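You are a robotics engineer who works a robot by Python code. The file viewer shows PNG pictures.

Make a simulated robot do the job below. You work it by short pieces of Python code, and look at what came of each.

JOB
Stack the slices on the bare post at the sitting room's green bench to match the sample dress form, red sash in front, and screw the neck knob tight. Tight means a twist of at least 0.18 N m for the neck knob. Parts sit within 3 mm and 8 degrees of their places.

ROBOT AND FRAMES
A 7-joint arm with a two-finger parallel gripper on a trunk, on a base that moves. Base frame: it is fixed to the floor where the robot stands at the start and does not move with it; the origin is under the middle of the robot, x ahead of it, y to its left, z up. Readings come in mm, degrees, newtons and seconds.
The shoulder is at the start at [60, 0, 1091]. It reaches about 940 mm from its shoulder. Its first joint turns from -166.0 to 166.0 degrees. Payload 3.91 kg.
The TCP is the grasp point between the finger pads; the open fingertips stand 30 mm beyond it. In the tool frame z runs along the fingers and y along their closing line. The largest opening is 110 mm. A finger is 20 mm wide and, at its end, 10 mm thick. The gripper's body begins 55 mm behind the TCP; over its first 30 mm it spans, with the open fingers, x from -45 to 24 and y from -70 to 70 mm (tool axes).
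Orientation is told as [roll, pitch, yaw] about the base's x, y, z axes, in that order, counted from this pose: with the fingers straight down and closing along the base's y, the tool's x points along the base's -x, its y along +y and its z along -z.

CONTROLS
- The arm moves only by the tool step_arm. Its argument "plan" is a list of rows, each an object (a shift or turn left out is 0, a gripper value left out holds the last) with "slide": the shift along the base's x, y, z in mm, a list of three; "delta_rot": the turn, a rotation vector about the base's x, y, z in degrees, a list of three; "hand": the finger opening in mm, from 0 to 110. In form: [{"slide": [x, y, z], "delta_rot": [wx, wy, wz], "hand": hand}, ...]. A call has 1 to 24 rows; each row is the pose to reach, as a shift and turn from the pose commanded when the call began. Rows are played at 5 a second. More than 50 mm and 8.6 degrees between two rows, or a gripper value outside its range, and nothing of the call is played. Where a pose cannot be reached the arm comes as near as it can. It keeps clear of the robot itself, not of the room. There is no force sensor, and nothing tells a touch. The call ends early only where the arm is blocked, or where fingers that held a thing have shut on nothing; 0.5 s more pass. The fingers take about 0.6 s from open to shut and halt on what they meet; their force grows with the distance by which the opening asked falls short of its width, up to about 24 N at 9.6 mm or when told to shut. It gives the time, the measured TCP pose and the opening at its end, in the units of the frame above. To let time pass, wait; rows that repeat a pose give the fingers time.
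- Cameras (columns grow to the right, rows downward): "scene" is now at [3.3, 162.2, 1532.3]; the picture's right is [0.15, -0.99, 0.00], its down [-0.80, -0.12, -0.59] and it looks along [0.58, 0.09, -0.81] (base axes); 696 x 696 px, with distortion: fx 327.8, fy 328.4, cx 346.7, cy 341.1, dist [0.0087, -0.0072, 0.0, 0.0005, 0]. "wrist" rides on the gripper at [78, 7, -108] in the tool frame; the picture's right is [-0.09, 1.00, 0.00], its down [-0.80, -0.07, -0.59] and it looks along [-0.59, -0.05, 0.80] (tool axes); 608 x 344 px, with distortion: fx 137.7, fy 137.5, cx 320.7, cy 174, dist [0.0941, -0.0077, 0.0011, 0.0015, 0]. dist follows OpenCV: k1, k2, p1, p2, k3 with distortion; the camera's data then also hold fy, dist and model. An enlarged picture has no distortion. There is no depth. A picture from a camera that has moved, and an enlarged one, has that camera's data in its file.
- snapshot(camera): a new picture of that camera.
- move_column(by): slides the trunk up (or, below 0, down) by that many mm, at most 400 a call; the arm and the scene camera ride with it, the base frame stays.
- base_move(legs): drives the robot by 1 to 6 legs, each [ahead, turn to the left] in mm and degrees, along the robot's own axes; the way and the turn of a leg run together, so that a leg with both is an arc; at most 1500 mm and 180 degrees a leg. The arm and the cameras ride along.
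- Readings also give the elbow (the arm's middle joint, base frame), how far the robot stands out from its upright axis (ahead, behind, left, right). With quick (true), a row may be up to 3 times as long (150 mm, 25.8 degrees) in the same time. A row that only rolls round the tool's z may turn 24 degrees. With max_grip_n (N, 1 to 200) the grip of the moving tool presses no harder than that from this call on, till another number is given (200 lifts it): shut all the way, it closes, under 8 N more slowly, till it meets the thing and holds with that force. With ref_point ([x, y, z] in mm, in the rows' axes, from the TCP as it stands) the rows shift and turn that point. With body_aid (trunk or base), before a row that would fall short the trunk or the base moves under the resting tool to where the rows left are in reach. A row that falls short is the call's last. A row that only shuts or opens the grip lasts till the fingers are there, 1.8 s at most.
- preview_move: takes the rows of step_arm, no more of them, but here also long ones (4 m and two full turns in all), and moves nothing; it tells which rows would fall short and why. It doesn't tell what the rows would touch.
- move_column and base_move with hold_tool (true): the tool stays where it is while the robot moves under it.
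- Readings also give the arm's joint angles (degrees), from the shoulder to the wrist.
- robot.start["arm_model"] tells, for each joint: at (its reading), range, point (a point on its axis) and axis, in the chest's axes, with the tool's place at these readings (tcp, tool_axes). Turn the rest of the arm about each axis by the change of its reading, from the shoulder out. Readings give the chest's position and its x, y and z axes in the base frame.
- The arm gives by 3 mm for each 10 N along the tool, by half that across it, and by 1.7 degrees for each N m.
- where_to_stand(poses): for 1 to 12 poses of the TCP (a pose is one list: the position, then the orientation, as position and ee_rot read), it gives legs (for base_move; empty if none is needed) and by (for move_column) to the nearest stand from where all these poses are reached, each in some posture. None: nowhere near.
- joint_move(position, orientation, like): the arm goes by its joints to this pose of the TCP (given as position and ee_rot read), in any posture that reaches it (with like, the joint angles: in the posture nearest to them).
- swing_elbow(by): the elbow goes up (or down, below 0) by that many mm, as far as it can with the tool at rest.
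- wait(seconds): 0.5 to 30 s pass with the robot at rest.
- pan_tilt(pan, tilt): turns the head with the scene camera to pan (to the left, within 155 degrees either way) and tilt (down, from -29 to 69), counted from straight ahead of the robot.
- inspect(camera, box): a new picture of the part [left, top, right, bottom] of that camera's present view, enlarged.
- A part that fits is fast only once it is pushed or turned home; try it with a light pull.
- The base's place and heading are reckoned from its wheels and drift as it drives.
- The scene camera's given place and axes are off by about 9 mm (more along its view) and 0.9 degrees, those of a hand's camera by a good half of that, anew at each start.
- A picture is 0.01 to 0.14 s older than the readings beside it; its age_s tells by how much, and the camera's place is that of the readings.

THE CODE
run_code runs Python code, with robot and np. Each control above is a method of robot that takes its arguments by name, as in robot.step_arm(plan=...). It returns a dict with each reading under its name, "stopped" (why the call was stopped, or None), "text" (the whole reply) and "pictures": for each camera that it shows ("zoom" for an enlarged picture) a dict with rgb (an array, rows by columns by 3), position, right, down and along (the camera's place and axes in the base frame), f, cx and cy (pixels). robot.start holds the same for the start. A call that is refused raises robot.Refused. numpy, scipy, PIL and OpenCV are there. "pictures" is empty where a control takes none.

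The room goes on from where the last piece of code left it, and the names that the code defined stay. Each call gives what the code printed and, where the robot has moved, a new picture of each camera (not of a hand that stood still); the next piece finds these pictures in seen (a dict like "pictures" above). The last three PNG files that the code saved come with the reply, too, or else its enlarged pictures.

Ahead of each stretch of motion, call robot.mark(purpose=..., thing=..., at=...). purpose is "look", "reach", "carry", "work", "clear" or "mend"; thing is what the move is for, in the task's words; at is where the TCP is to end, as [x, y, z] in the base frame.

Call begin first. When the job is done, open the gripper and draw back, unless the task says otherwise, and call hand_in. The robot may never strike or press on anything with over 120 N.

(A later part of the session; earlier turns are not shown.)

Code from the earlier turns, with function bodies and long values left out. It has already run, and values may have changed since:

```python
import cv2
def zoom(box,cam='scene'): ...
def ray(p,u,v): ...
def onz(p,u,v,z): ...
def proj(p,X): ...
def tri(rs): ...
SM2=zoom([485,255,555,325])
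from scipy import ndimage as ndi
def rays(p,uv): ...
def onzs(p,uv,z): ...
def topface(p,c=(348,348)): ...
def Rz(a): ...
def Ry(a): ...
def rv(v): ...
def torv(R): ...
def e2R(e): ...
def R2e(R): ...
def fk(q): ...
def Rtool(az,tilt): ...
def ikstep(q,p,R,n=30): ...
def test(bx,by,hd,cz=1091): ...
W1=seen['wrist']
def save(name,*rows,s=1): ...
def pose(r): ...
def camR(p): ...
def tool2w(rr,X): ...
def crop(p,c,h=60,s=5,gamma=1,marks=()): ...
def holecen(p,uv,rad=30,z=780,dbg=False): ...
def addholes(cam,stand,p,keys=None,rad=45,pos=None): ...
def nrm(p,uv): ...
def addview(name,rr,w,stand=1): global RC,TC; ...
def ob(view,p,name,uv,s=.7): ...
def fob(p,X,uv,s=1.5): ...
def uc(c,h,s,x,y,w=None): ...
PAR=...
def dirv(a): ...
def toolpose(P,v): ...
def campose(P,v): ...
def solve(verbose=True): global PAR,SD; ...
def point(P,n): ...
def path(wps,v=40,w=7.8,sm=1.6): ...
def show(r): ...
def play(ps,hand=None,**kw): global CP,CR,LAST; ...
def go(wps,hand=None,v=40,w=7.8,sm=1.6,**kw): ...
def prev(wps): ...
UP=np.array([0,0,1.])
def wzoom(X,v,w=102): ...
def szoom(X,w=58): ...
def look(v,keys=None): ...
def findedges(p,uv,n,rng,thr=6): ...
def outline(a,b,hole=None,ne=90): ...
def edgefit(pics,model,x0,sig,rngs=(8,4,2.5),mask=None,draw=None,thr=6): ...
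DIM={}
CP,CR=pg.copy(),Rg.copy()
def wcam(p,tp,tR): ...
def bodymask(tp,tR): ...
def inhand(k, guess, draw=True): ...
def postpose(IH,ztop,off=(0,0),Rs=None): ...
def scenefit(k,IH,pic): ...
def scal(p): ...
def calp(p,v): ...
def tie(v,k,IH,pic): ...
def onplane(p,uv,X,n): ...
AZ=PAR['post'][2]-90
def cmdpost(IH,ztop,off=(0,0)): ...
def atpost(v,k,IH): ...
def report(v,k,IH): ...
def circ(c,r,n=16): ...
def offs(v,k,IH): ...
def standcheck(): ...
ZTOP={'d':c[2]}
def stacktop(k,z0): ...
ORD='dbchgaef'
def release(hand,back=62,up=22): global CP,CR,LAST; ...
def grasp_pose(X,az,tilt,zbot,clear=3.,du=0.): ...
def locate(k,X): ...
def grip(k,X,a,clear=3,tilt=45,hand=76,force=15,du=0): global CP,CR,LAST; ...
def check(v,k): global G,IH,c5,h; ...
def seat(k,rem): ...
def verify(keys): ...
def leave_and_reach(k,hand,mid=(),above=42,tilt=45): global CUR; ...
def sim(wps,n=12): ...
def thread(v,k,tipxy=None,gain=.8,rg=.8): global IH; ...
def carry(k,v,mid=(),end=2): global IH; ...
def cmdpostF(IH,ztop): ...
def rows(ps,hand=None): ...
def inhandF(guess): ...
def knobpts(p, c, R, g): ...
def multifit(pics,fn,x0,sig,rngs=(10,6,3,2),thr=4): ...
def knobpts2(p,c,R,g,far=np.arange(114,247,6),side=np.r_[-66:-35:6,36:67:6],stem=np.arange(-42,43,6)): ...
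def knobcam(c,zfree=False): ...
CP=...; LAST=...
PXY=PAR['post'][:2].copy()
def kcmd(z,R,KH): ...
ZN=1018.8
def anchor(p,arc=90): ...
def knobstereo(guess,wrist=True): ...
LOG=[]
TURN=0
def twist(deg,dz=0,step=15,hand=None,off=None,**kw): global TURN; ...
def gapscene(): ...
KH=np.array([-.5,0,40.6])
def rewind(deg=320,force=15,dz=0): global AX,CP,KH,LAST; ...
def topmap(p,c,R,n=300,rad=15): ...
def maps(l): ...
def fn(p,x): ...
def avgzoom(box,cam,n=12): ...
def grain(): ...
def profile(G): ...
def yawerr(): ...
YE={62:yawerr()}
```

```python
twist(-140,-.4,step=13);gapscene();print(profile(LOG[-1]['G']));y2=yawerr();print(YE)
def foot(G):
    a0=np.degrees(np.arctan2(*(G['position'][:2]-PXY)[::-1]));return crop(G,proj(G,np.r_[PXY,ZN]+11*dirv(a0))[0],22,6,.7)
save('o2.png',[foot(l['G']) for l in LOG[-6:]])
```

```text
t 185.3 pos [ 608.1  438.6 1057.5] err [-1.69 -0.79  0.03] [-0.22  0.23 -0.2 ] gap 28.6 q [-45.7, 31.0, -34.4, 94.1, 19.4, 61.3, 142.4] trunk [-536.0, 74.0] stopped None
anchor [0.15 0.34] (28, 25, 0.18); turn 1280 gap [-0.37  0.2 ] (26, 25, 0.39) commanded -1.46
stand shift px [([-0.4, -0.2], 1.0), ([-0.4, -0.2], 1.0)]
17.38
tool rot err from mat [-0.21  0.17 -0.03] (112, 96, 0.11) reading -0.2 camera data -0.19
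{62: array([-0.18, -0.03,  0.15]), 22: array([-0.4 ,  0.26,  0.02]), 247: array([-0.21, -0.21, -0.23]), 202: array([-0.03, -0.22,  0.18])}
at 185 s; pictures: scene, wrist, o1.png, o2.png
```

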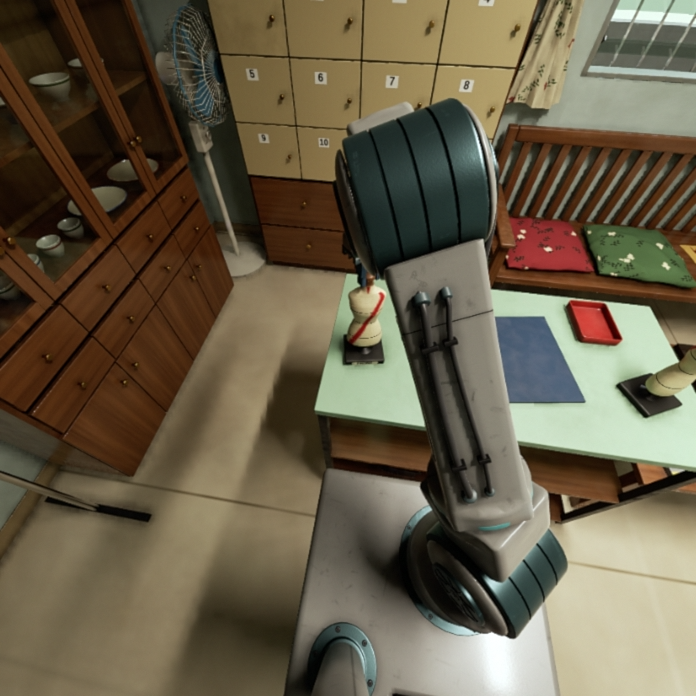

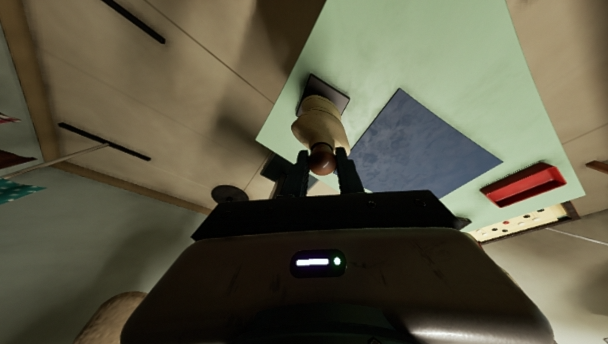

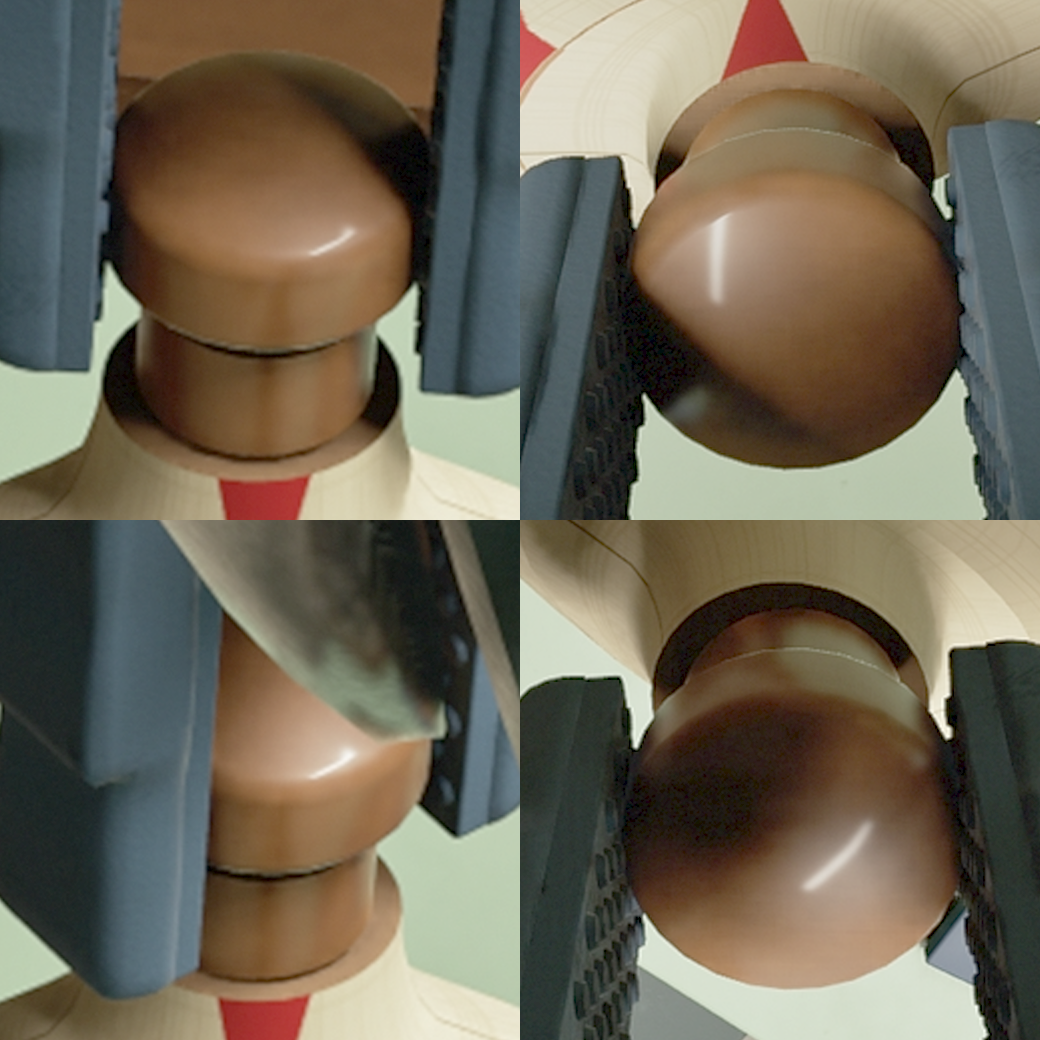

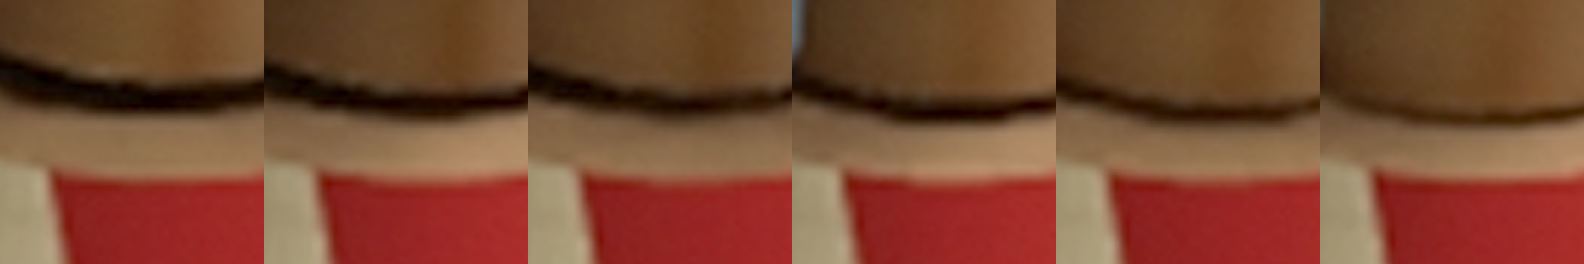

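```python
LOG[-1]['gap']=.6
rewind();yawerr()
twist(-135,-.3,step=13);gapscene();print(profile(LOG[-1]['G']));y2=yawerr();print(YE[247])
save('o2.png',[foot(l['G']) for l in LOG[-6:]])
```

```text
t 186.4 pos [ 608.   439.1 1057.2] err [-1.79 -0.29 -0.27] [-0.01 -0.22 -0.2 ] gap 41.5 q [-45.9, 30.8, -34.5, 94.5, 19.4, 60.6, 142.5] trunk [-536.0, 74.0] stopped None
t 189.9 pos [ 608.1  438.9 1057.2] err [-1.85 -0.8  -0.27] [-0.04  0.09  0.2 ] gap 41.5 q [4.2, 31.0, 35.0, 94.3, -19.8, 61.0, -146.9] trunk [-536.0, 74.0] stopped None
knob foot [ 609.78  440.06 1018.98] tool [-0.03 -0.39 38.49] (47, 46, 0.3)
t 190.7 pos [ 607.1  440.3 1057.2] err [-2.85  0.6  -0.27] [0.06 0.13 0.2 ] gap 28.7 q [4.2, 31.1, 35.0, 94.3, -19.8, 61.0, -146.9] trunk [-536.0, 74.0] stopped None
knob foot [ 610.    439.58 1018.89] tool [-0.    0.13 38.58] (48, 45, 0.25)
axis [609.95 439.7 ] KH [-0.    0.   38.58]
tool rot err from mat [-0.2   0.16  0.22] (155, 107, 0.16) reading 0.2 camera data 0.22
t 193.5 pos [ 607.5  440.6 1056.8] err [-2.45  0.9  -0.37] [ 0.18 -0.08 -0.3 ] gap 28.7 q [-16.4, 27.3, 6.1, 94.3, -3.2, 58.5, -24.6] trunk [-536.0, 74.0] stopped None
anchor [0.01 0.31] (25, 24, 0.04); turn 1415 gap [-0.35  0.6 ] (28, 25, 0.31) commanded -1.76
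stand shift px [([-0.6, 0.0], 1.0), ([-0.4, 0.0], 1.0)]
17.06
tool rot err from mat [-0.26 -0.25 -0.04] (87, 87, 0.01) reading -0.3 camera data -0.24
[-0.21 -0.21 -0.23]
at 193 s; pictures: scene, wrist, o1.png, o2.png
```

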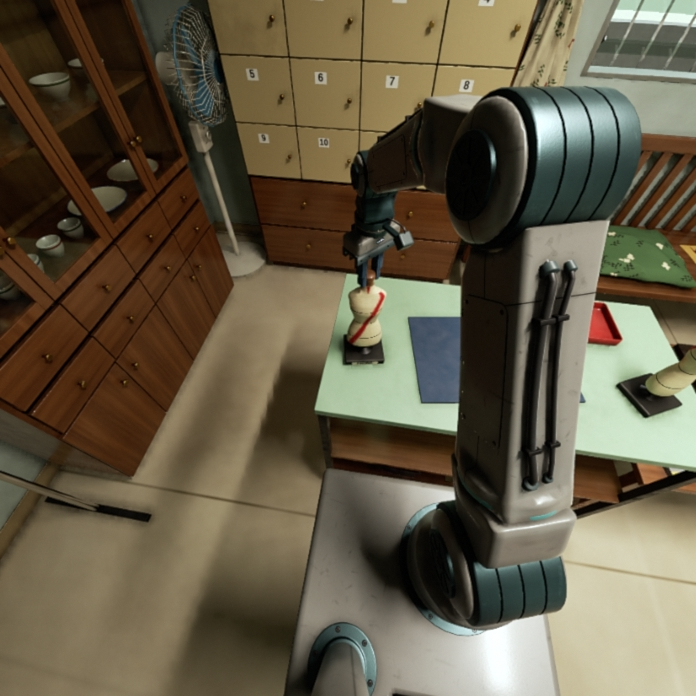

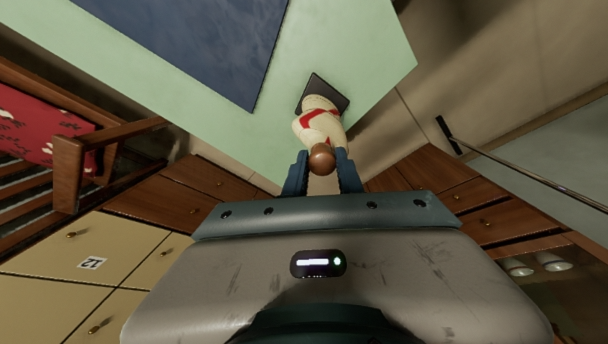

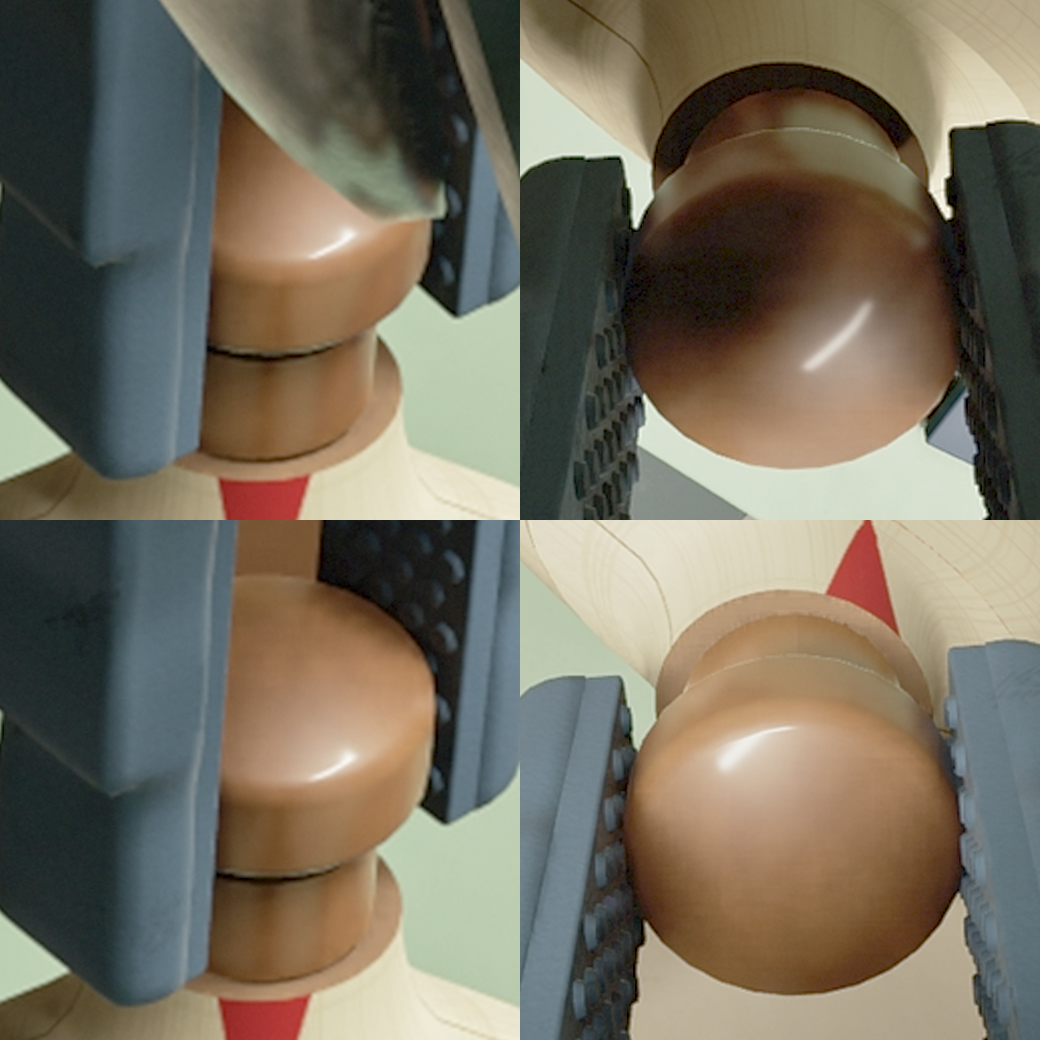

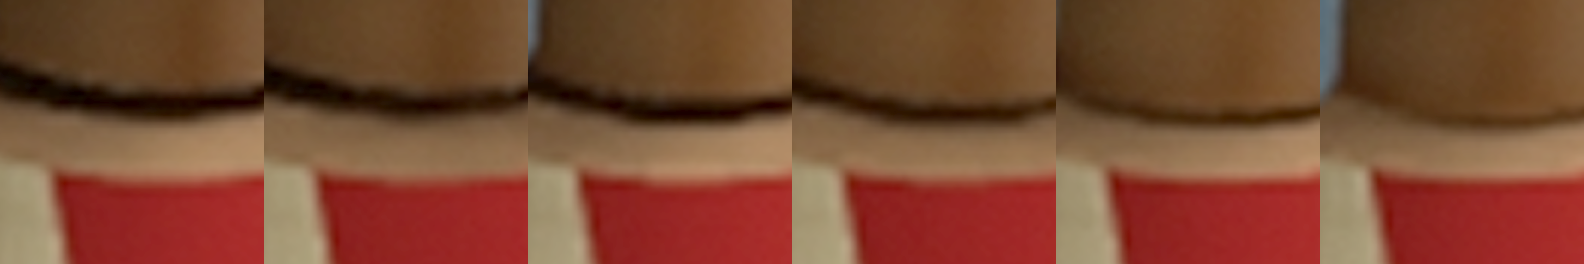

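```python
def wavg(n=24):
    u,t=proj(wcam(W1,CP,CR),CP-22*UP)[0];return avgzoom([int(u-51),int(t-29),int(u+51),int(t+29)],'wrist',n)
def enh(w,gain=1500):
    a=np.log(w['rgbf'][...,0]+.5*w['rgbf'][...,1]+15);hp=cv2.GaussianBlur(a,(0,0),.7)-cv2.GaussianBlur(a,(0,0),4)
    return crop(np.repeat(np.clip(128+hp*gain,0,255).astype(np.uint8)[...,None],3,2),(304,173),110,3)
WA=[wavg()]
twist(-45,0,step=9);gapscene();print(profile(LOG[-1]['G']));y2=yawerr();print(YE[202]);WA.append(wavg())
save('o2.png',[crop(w,(304,173),110,3,.6) for w in WA[-2:]],[enh(w,3000) for w in WA[-2:]])
```

```text
t 195.0 pos [ 609.4  439.5 1056.8] err [-0.55 -0.2  -0.37] [ 0.08 -0.19  0.1 ] gap 28.7 q [-23.3, 27.1, -3.1, 94.4, 1.6, 58.3, 16.2] trunk [-536.0, 74.0] stopped None
anchor [0.18 0.23] (35, 35, 0.09); turn 1460 gap [-0.53  0.45] (27, 18, 0.51) commanded -1.76
stand shift px [([0.2, -0.4], 1.0), ([0.2, -0.4], 1.0)]
16.96
tool rot err from mat [ 0.04 -0.28  0.6 ] (251, 215, 0.23) reading 0.1 camera data 0.11
[-0.03 -0.22  0.18]
at 195 s; pictures: scene, wrist, o1.png, o2.png
```

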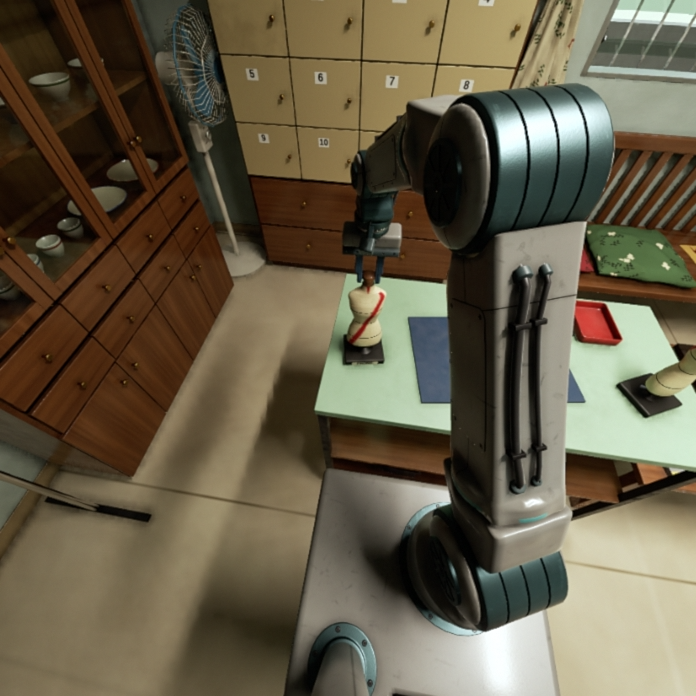

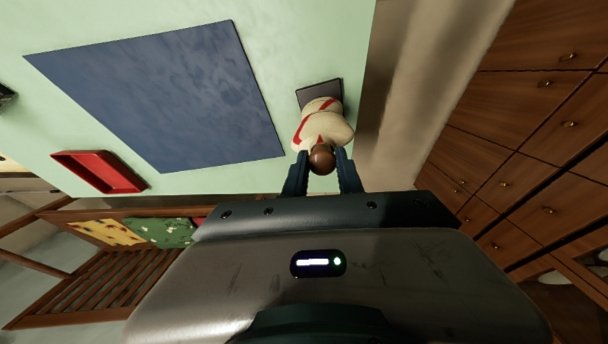

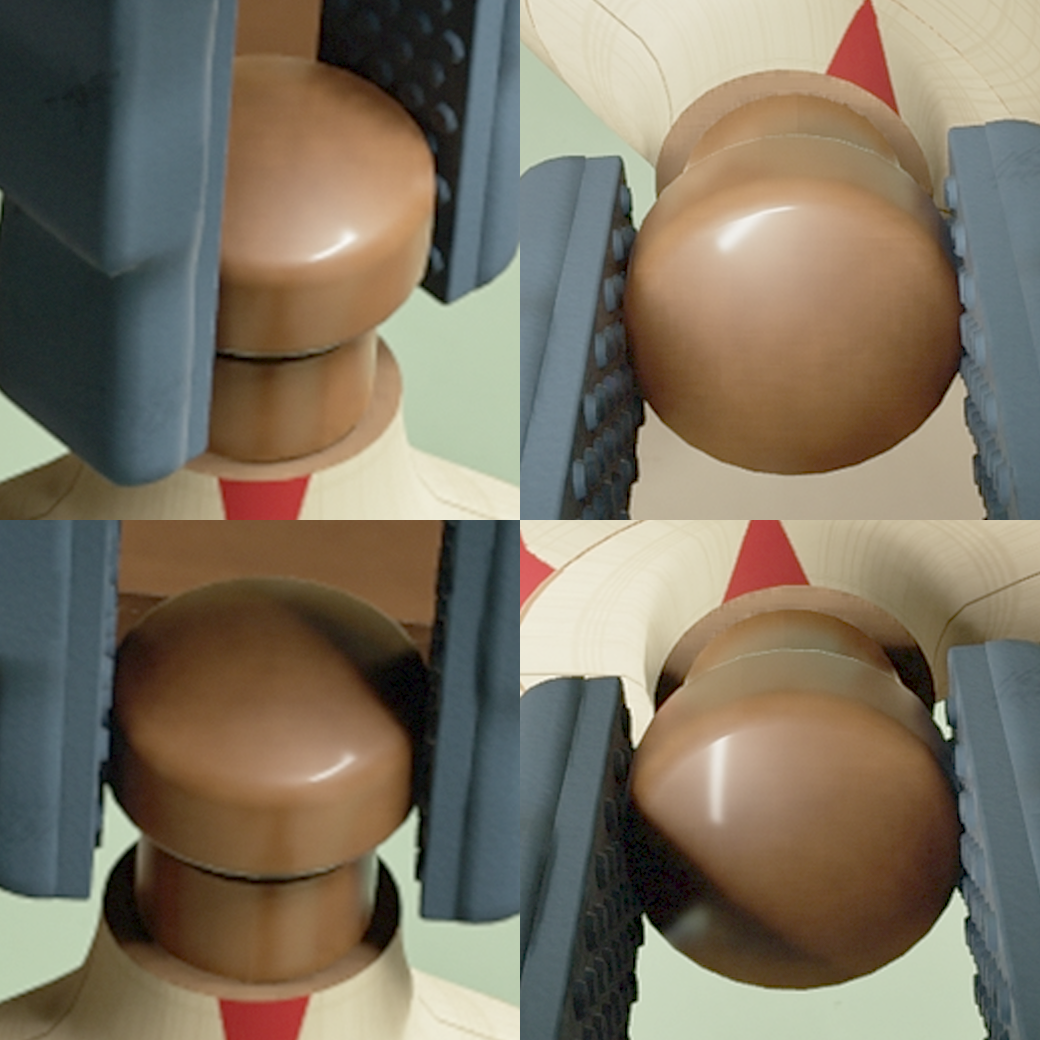

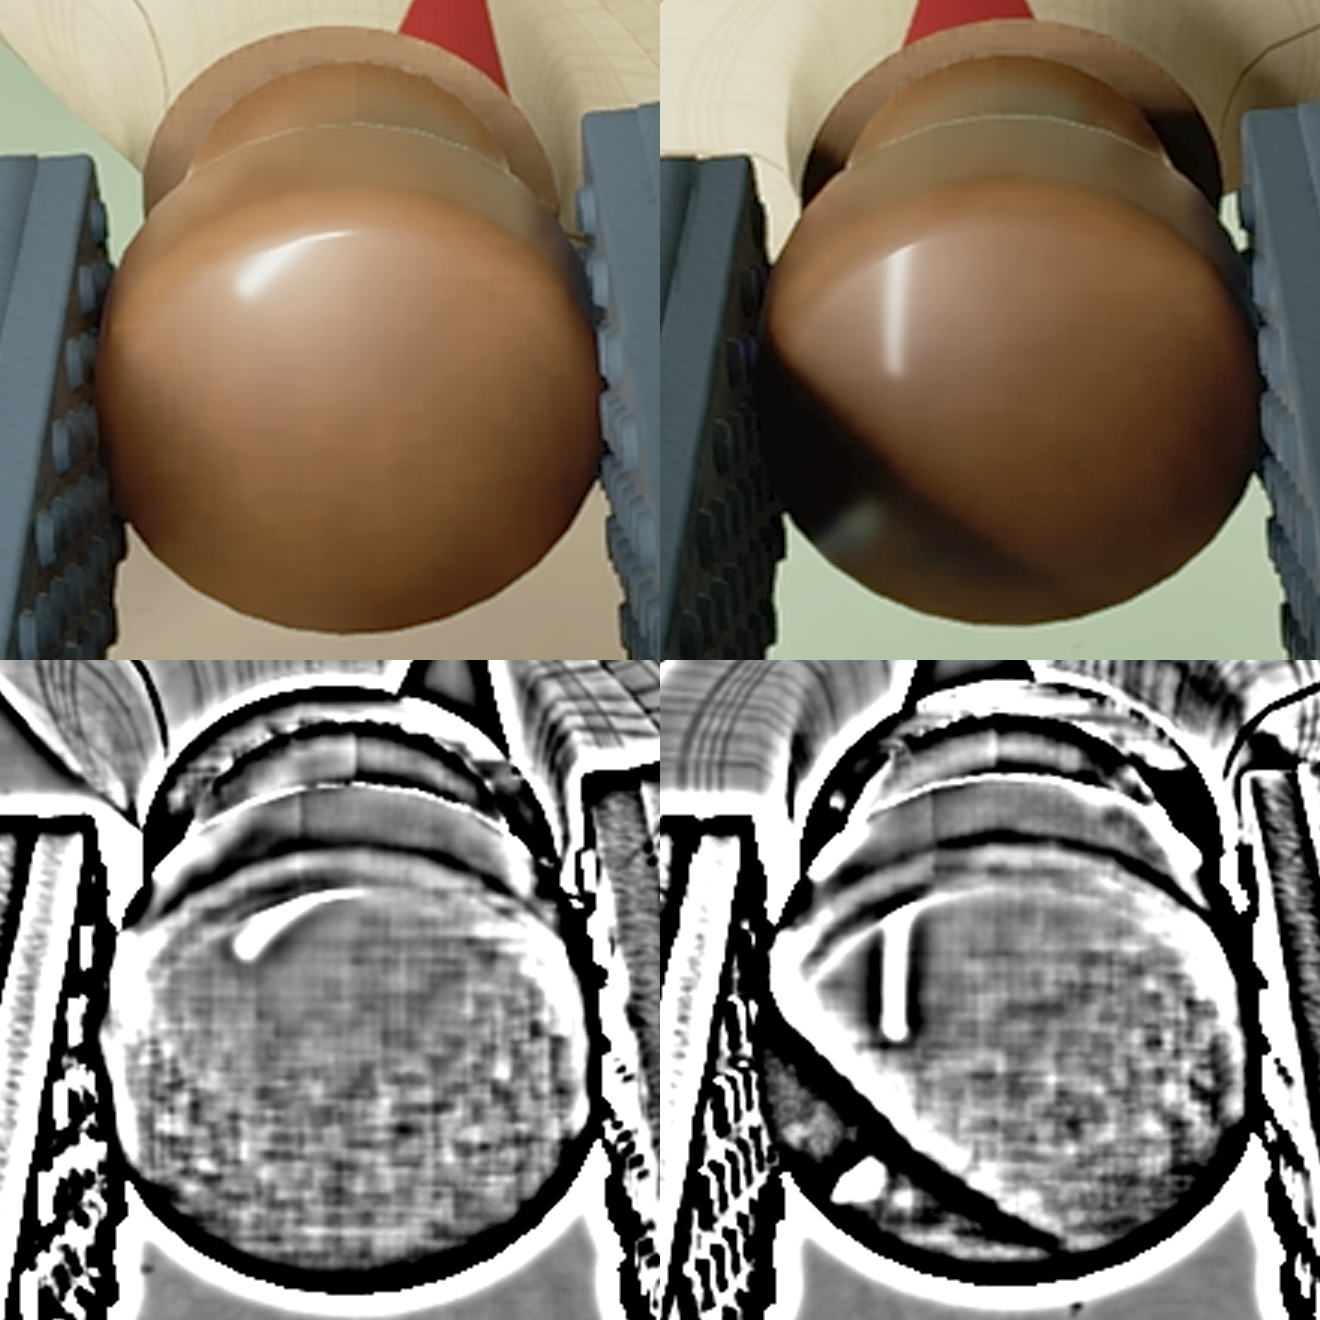

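```python
twist(-20,0,step=6,hand=0,max_grip_n=19);TURN+=20;gapscene();print(profile(LOG[-1]['G']));y3=yawerr();WA.append(wavg())
save('o2.png',[crop(w,(304,173),110,3,.6) for w in WA[-2:]],[enh(w,3000) for w in WA[-2:]])
```

```text
t 196.2 pos [ 609.4  440.5 1057.9] err [-0.55  0.8   0.73] [ 0.  -0.1  0.7] gap 28.5 q [-26.4, 27.2, -7.2, 94.4, 3.6, 58.5, 34.2] trunk [-536.0, 74.0] stopped None
anchor [0.08 0.35] (33, 33, 0.18); turn 1480 gap [-0.04  0.34] (24, 19, 0.41) commanded -1.76
stand shift px [([-0.6, -0.4], 1.0), ([-0.4, -0.4], 1.0)]
17.02
tool rot err from mat [-0.22 -0.26  1.02] (149, 123, 0.24) reading 0.7 camera data 0.56
at 196 s; pictures: scene, wrist, o1.png, o2.png
```

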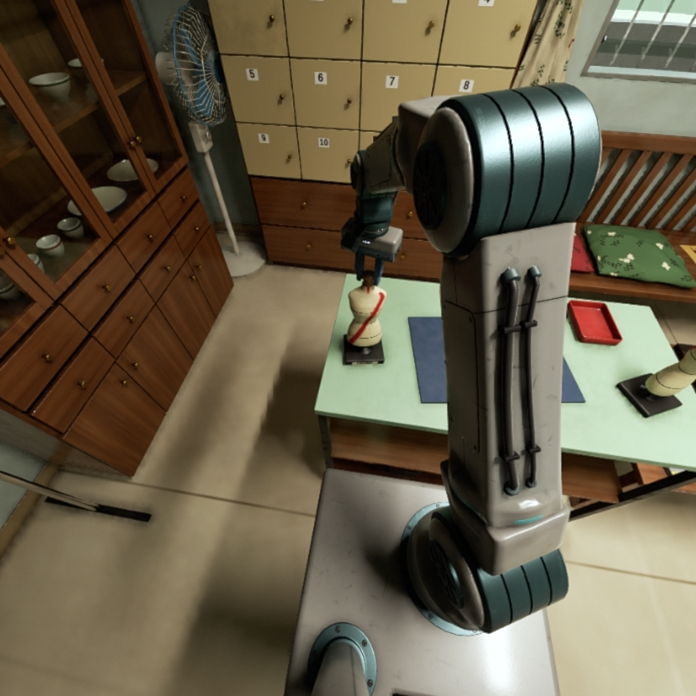

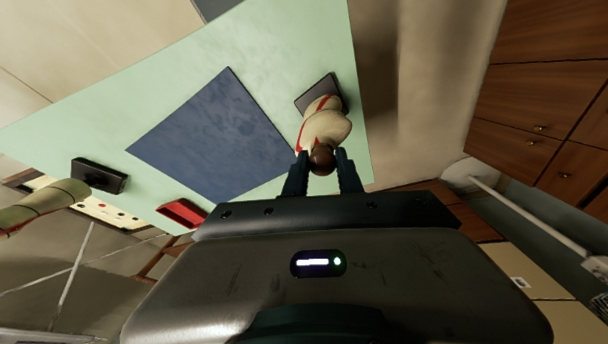

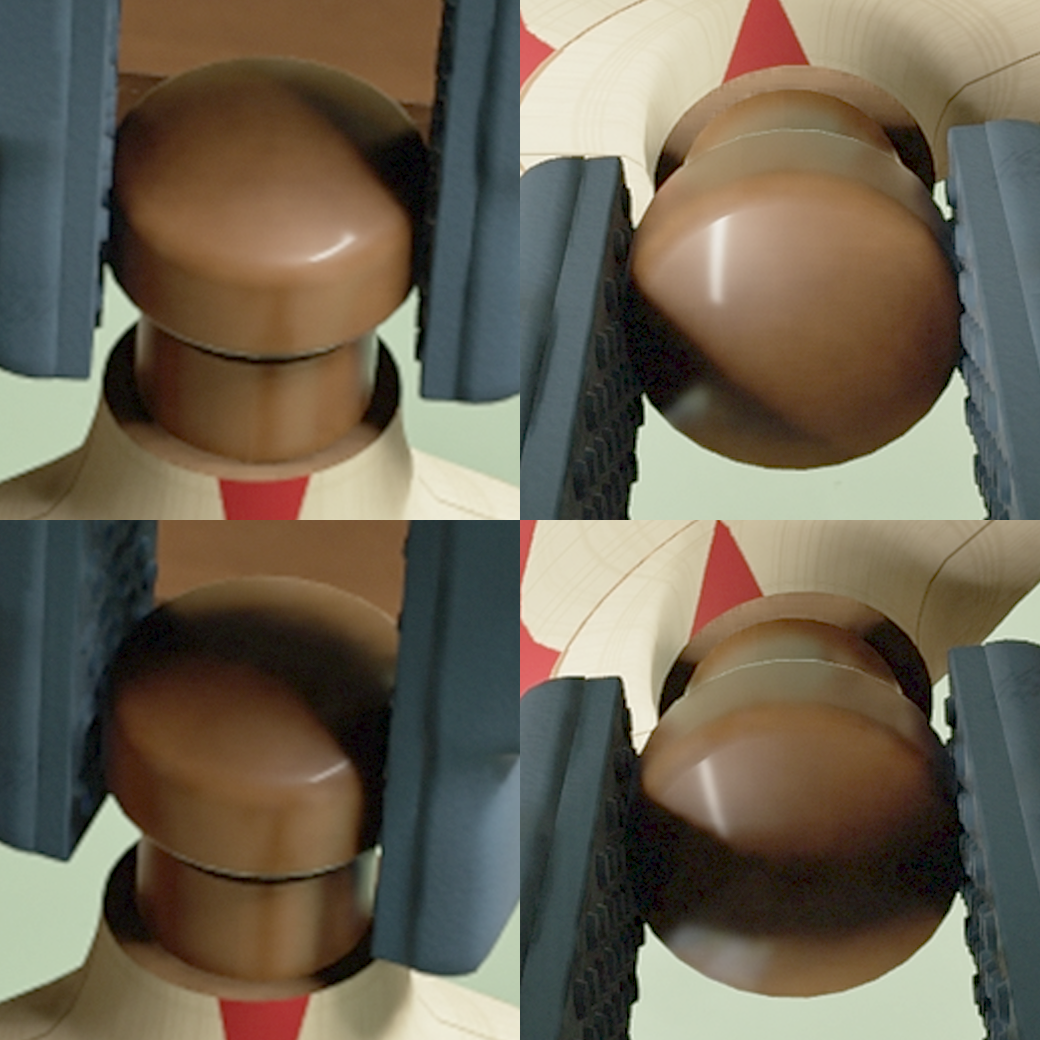

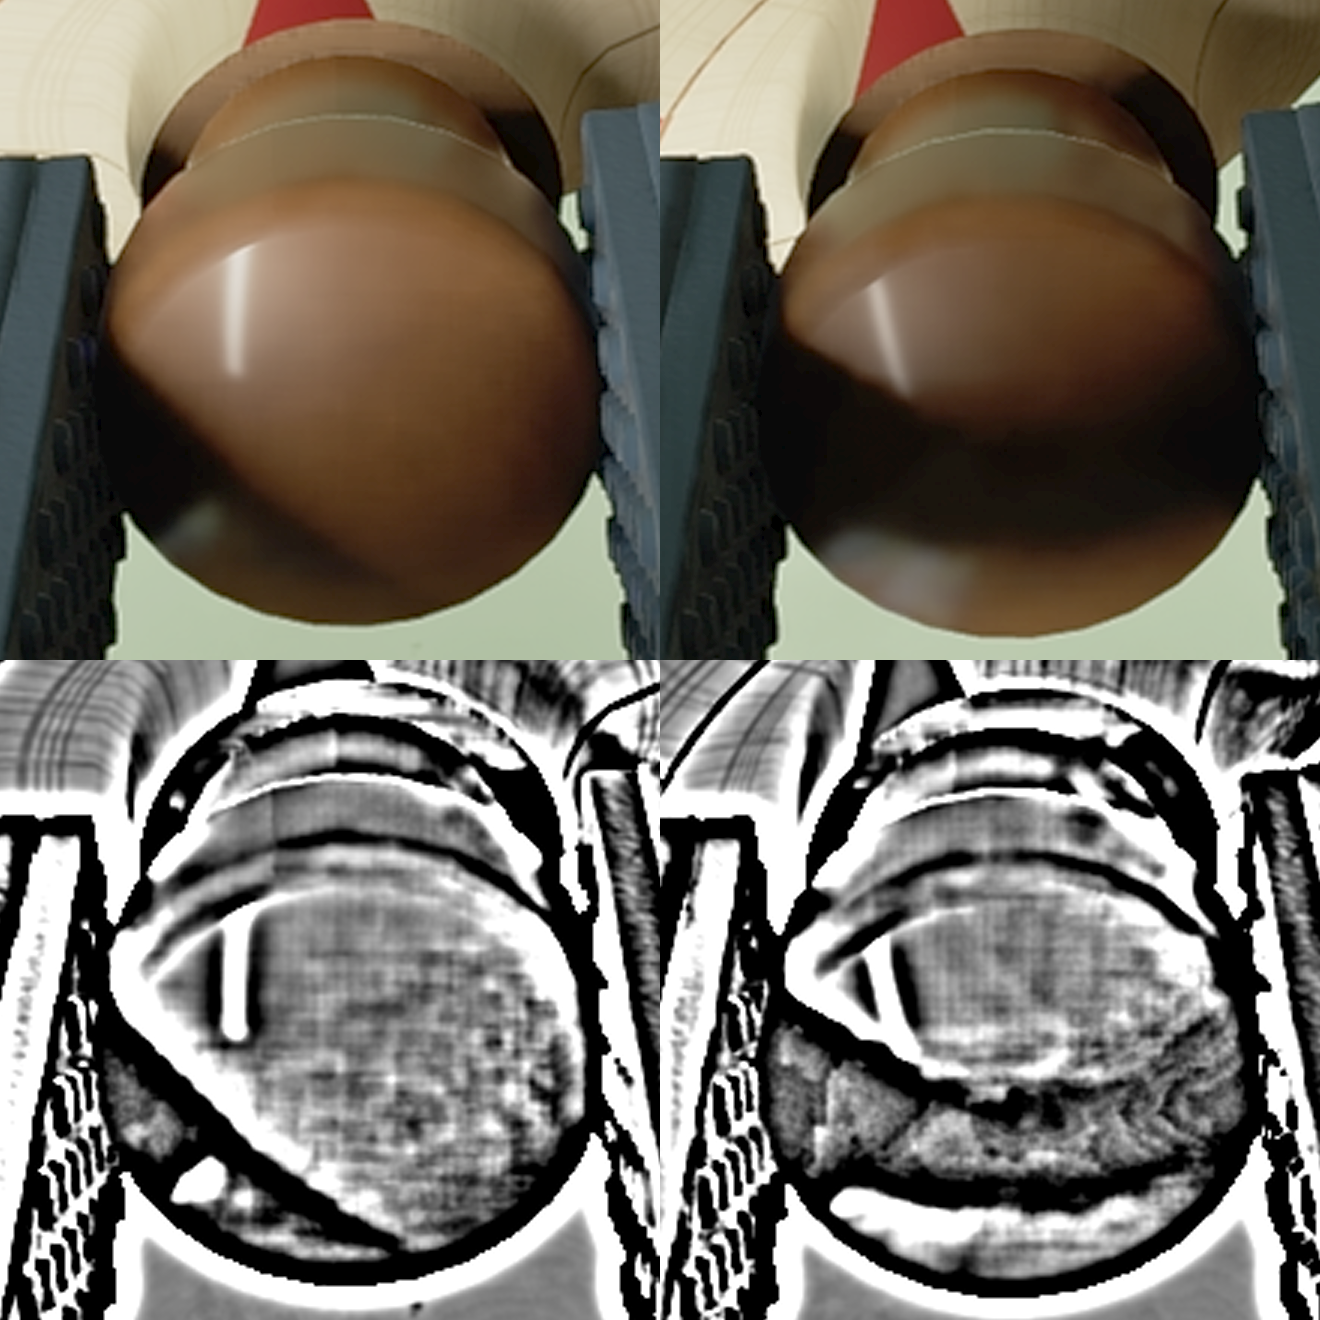

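```python
end=CP+[0,0,70]-130*dirv(AZ)+30*dirv(AZ+90)
robot.mark(purpose='clear',thing='neck knob',at=end.tolist())
play([(CP.copy(),CR.copy())],60);y4=yawerr();print('spring-back',y3[2]-y4[2],'=> N m',(y3[2]-y4[2])/1.7);WA.append(wavg())
save('o2.png',[crop(w,(304,173),110,3,.6) for w in WA[-2:]],[enh(w,3000) for w in WA[-2:]])
```

```text
t 196.8 pos [ 609.4  440.7 1057.8] err [-0.55  1.    0.63] [-0.09 -0.2  -0.  ] gap 60.4 q [-26.5, 27.3, -7.3, 94.4, 3.6, 58.5, 34.7] trunk [-536.0, 74.0] stopped None
tool rot err from mat [-0.21 -0.32  0.2 ] (141, 115, 0.24) reading -0.0 camera data 0.1
spring-back 0.8240829449908783 => N m 0.48475467352404605
at 197 s; pictures: scene, wrist, o2.png
```

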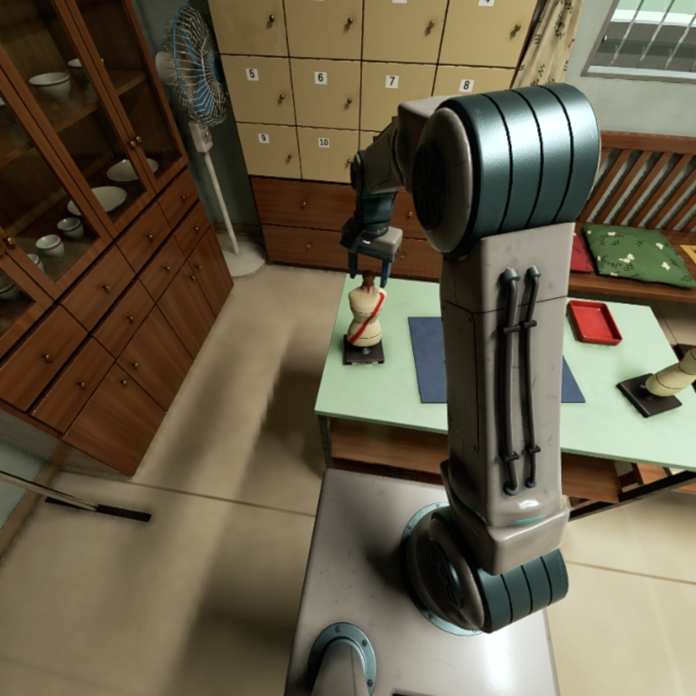

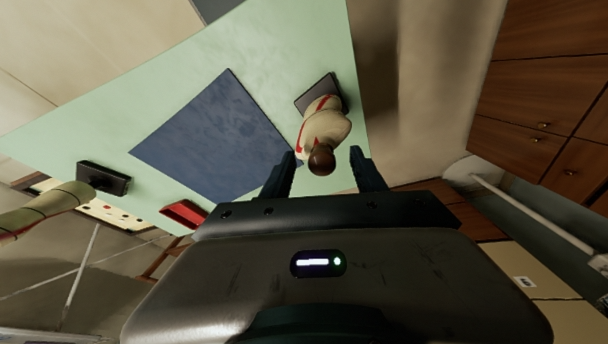

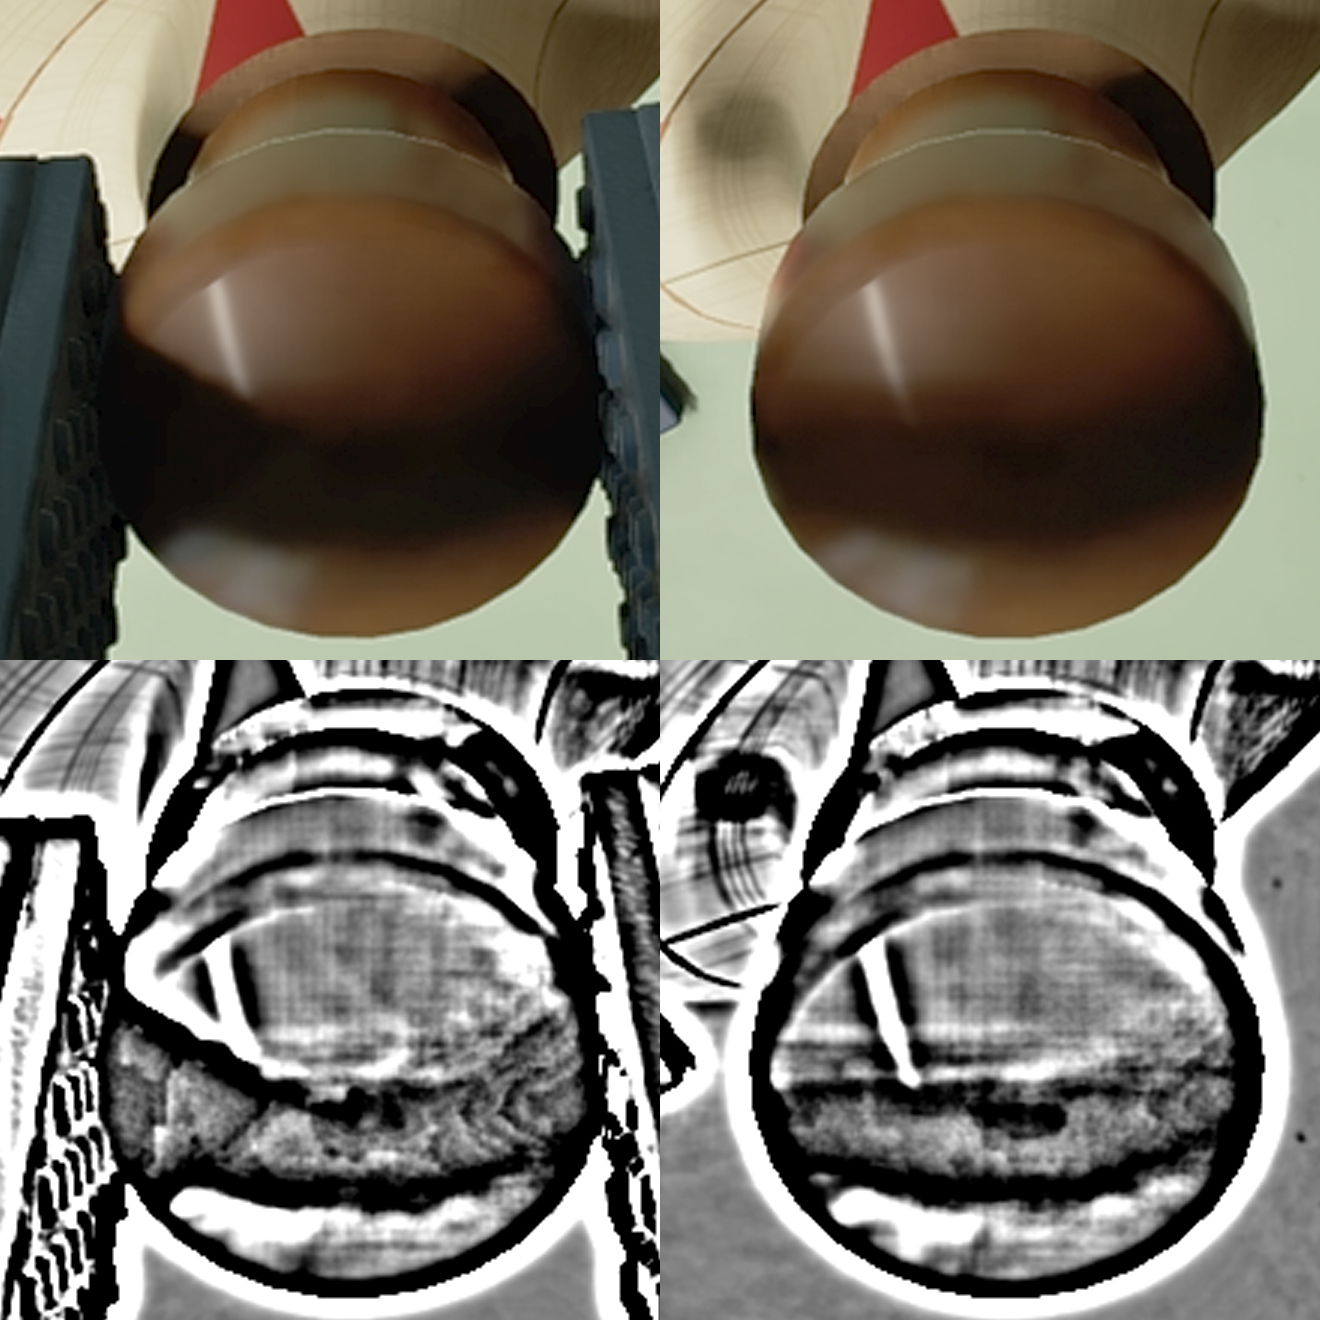

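```python
go([(CP+58*UP,CR,25),(end,CR)],hand=90)
standcheck();F1=zoom([315,268,415,368]);F2=zoom([570,290,696,420])
print(profile(anchor(scal(szoom(np.r_[PXY,1030])),70)))
q=scal(F1);mk=[]
for k in ORD:
    P,_=outline(*DIM[k][1:]);P=P[:90];P=P[P[:,0]>0][::3];mk.append(P@Rz(PAR['post'][2]).T+np.r_[PXY,ZTOP[k]])
print({k:round(float(v),1) for k,v in ZTOP.items()})
q0=calp(SM2,'s0');cs=onzs(q0,[(107,410),(350,590),(558,452)],780)
save('o1.png',[F1,crop(F1,(348,348),348,1,1,proj(q,np.vstack(mk)))]);save('o2.png',[crop(F2,(348,348),348,1,1,proj(scal(F2),cs))])
```

```text
t 198.6 pos [ 650.1  312.5 1124.1] err [ 0.96  0.33 -3.07] [ 0.01 -0.2  -0.  ] gap 90.8 q [-15.0, 18.8, -10.7, 95.9, 3.6, 65.4, 19.9] trunk [-536.0, 74.0] stopped None
stand shift px [([-0.6, 0.4], 1.0), ([-0.6, 0.2], 1.0)]
anchor [-0.06  0.29] (35, 35, 0.05); 16.98
{'d': 842.5, 'b': 866.9, 'c': 891.1, 'h': 915.0, 'g': 938.9, 'a': 964.9, 'e': 996.7, 'f': 1018.6}
at 199 s; pictures: scene, wrist, o1.png, o2.png
```

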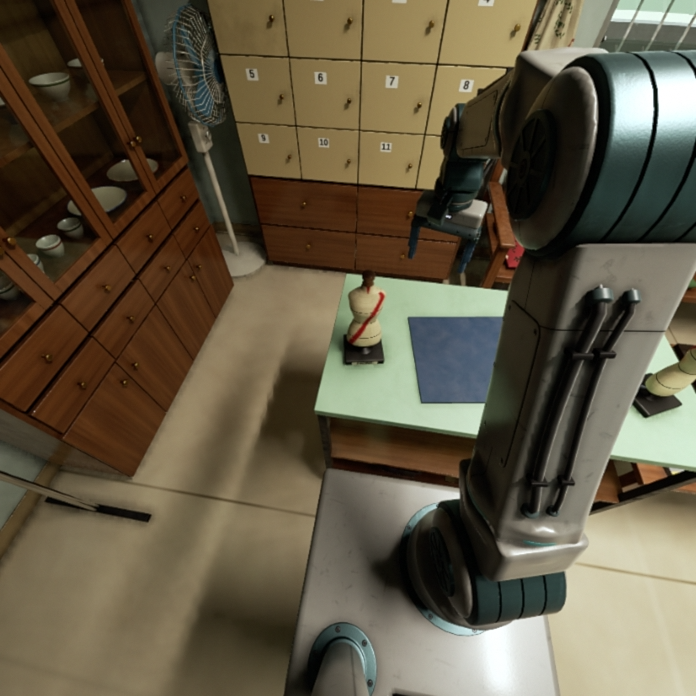

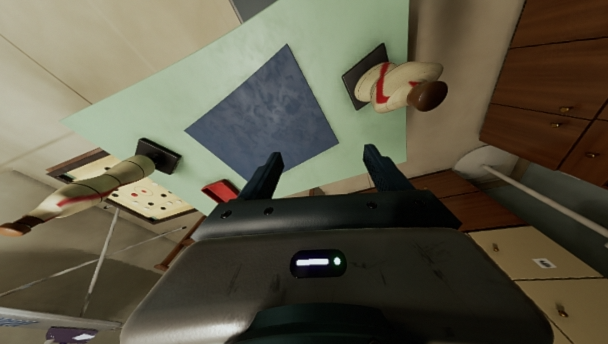

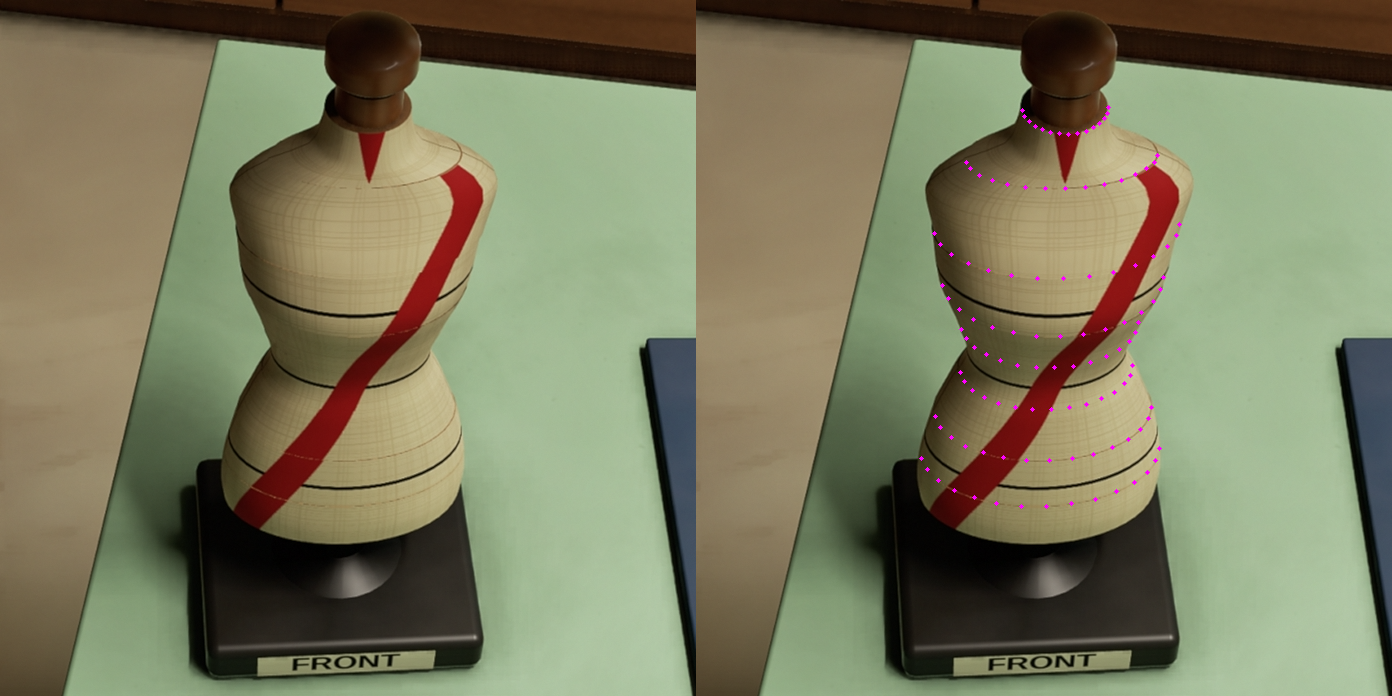

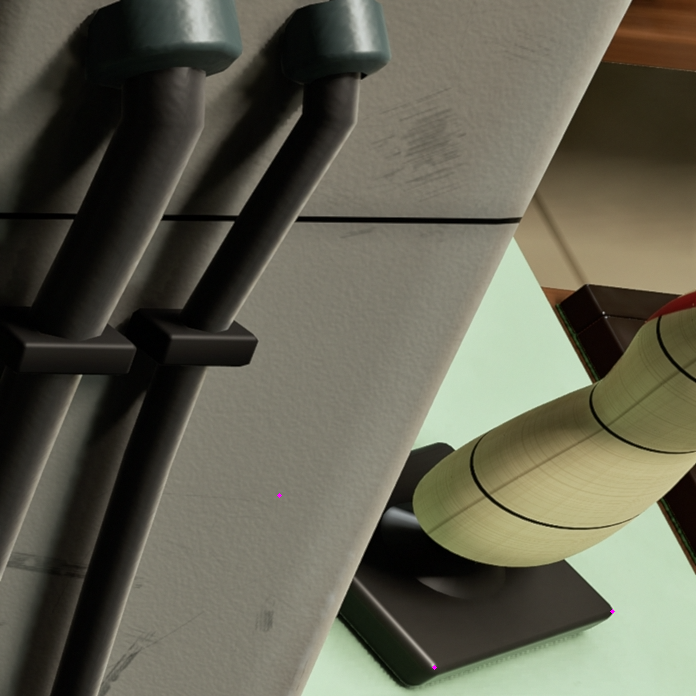

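Request:
hand_in()

```text
Handed in.
```

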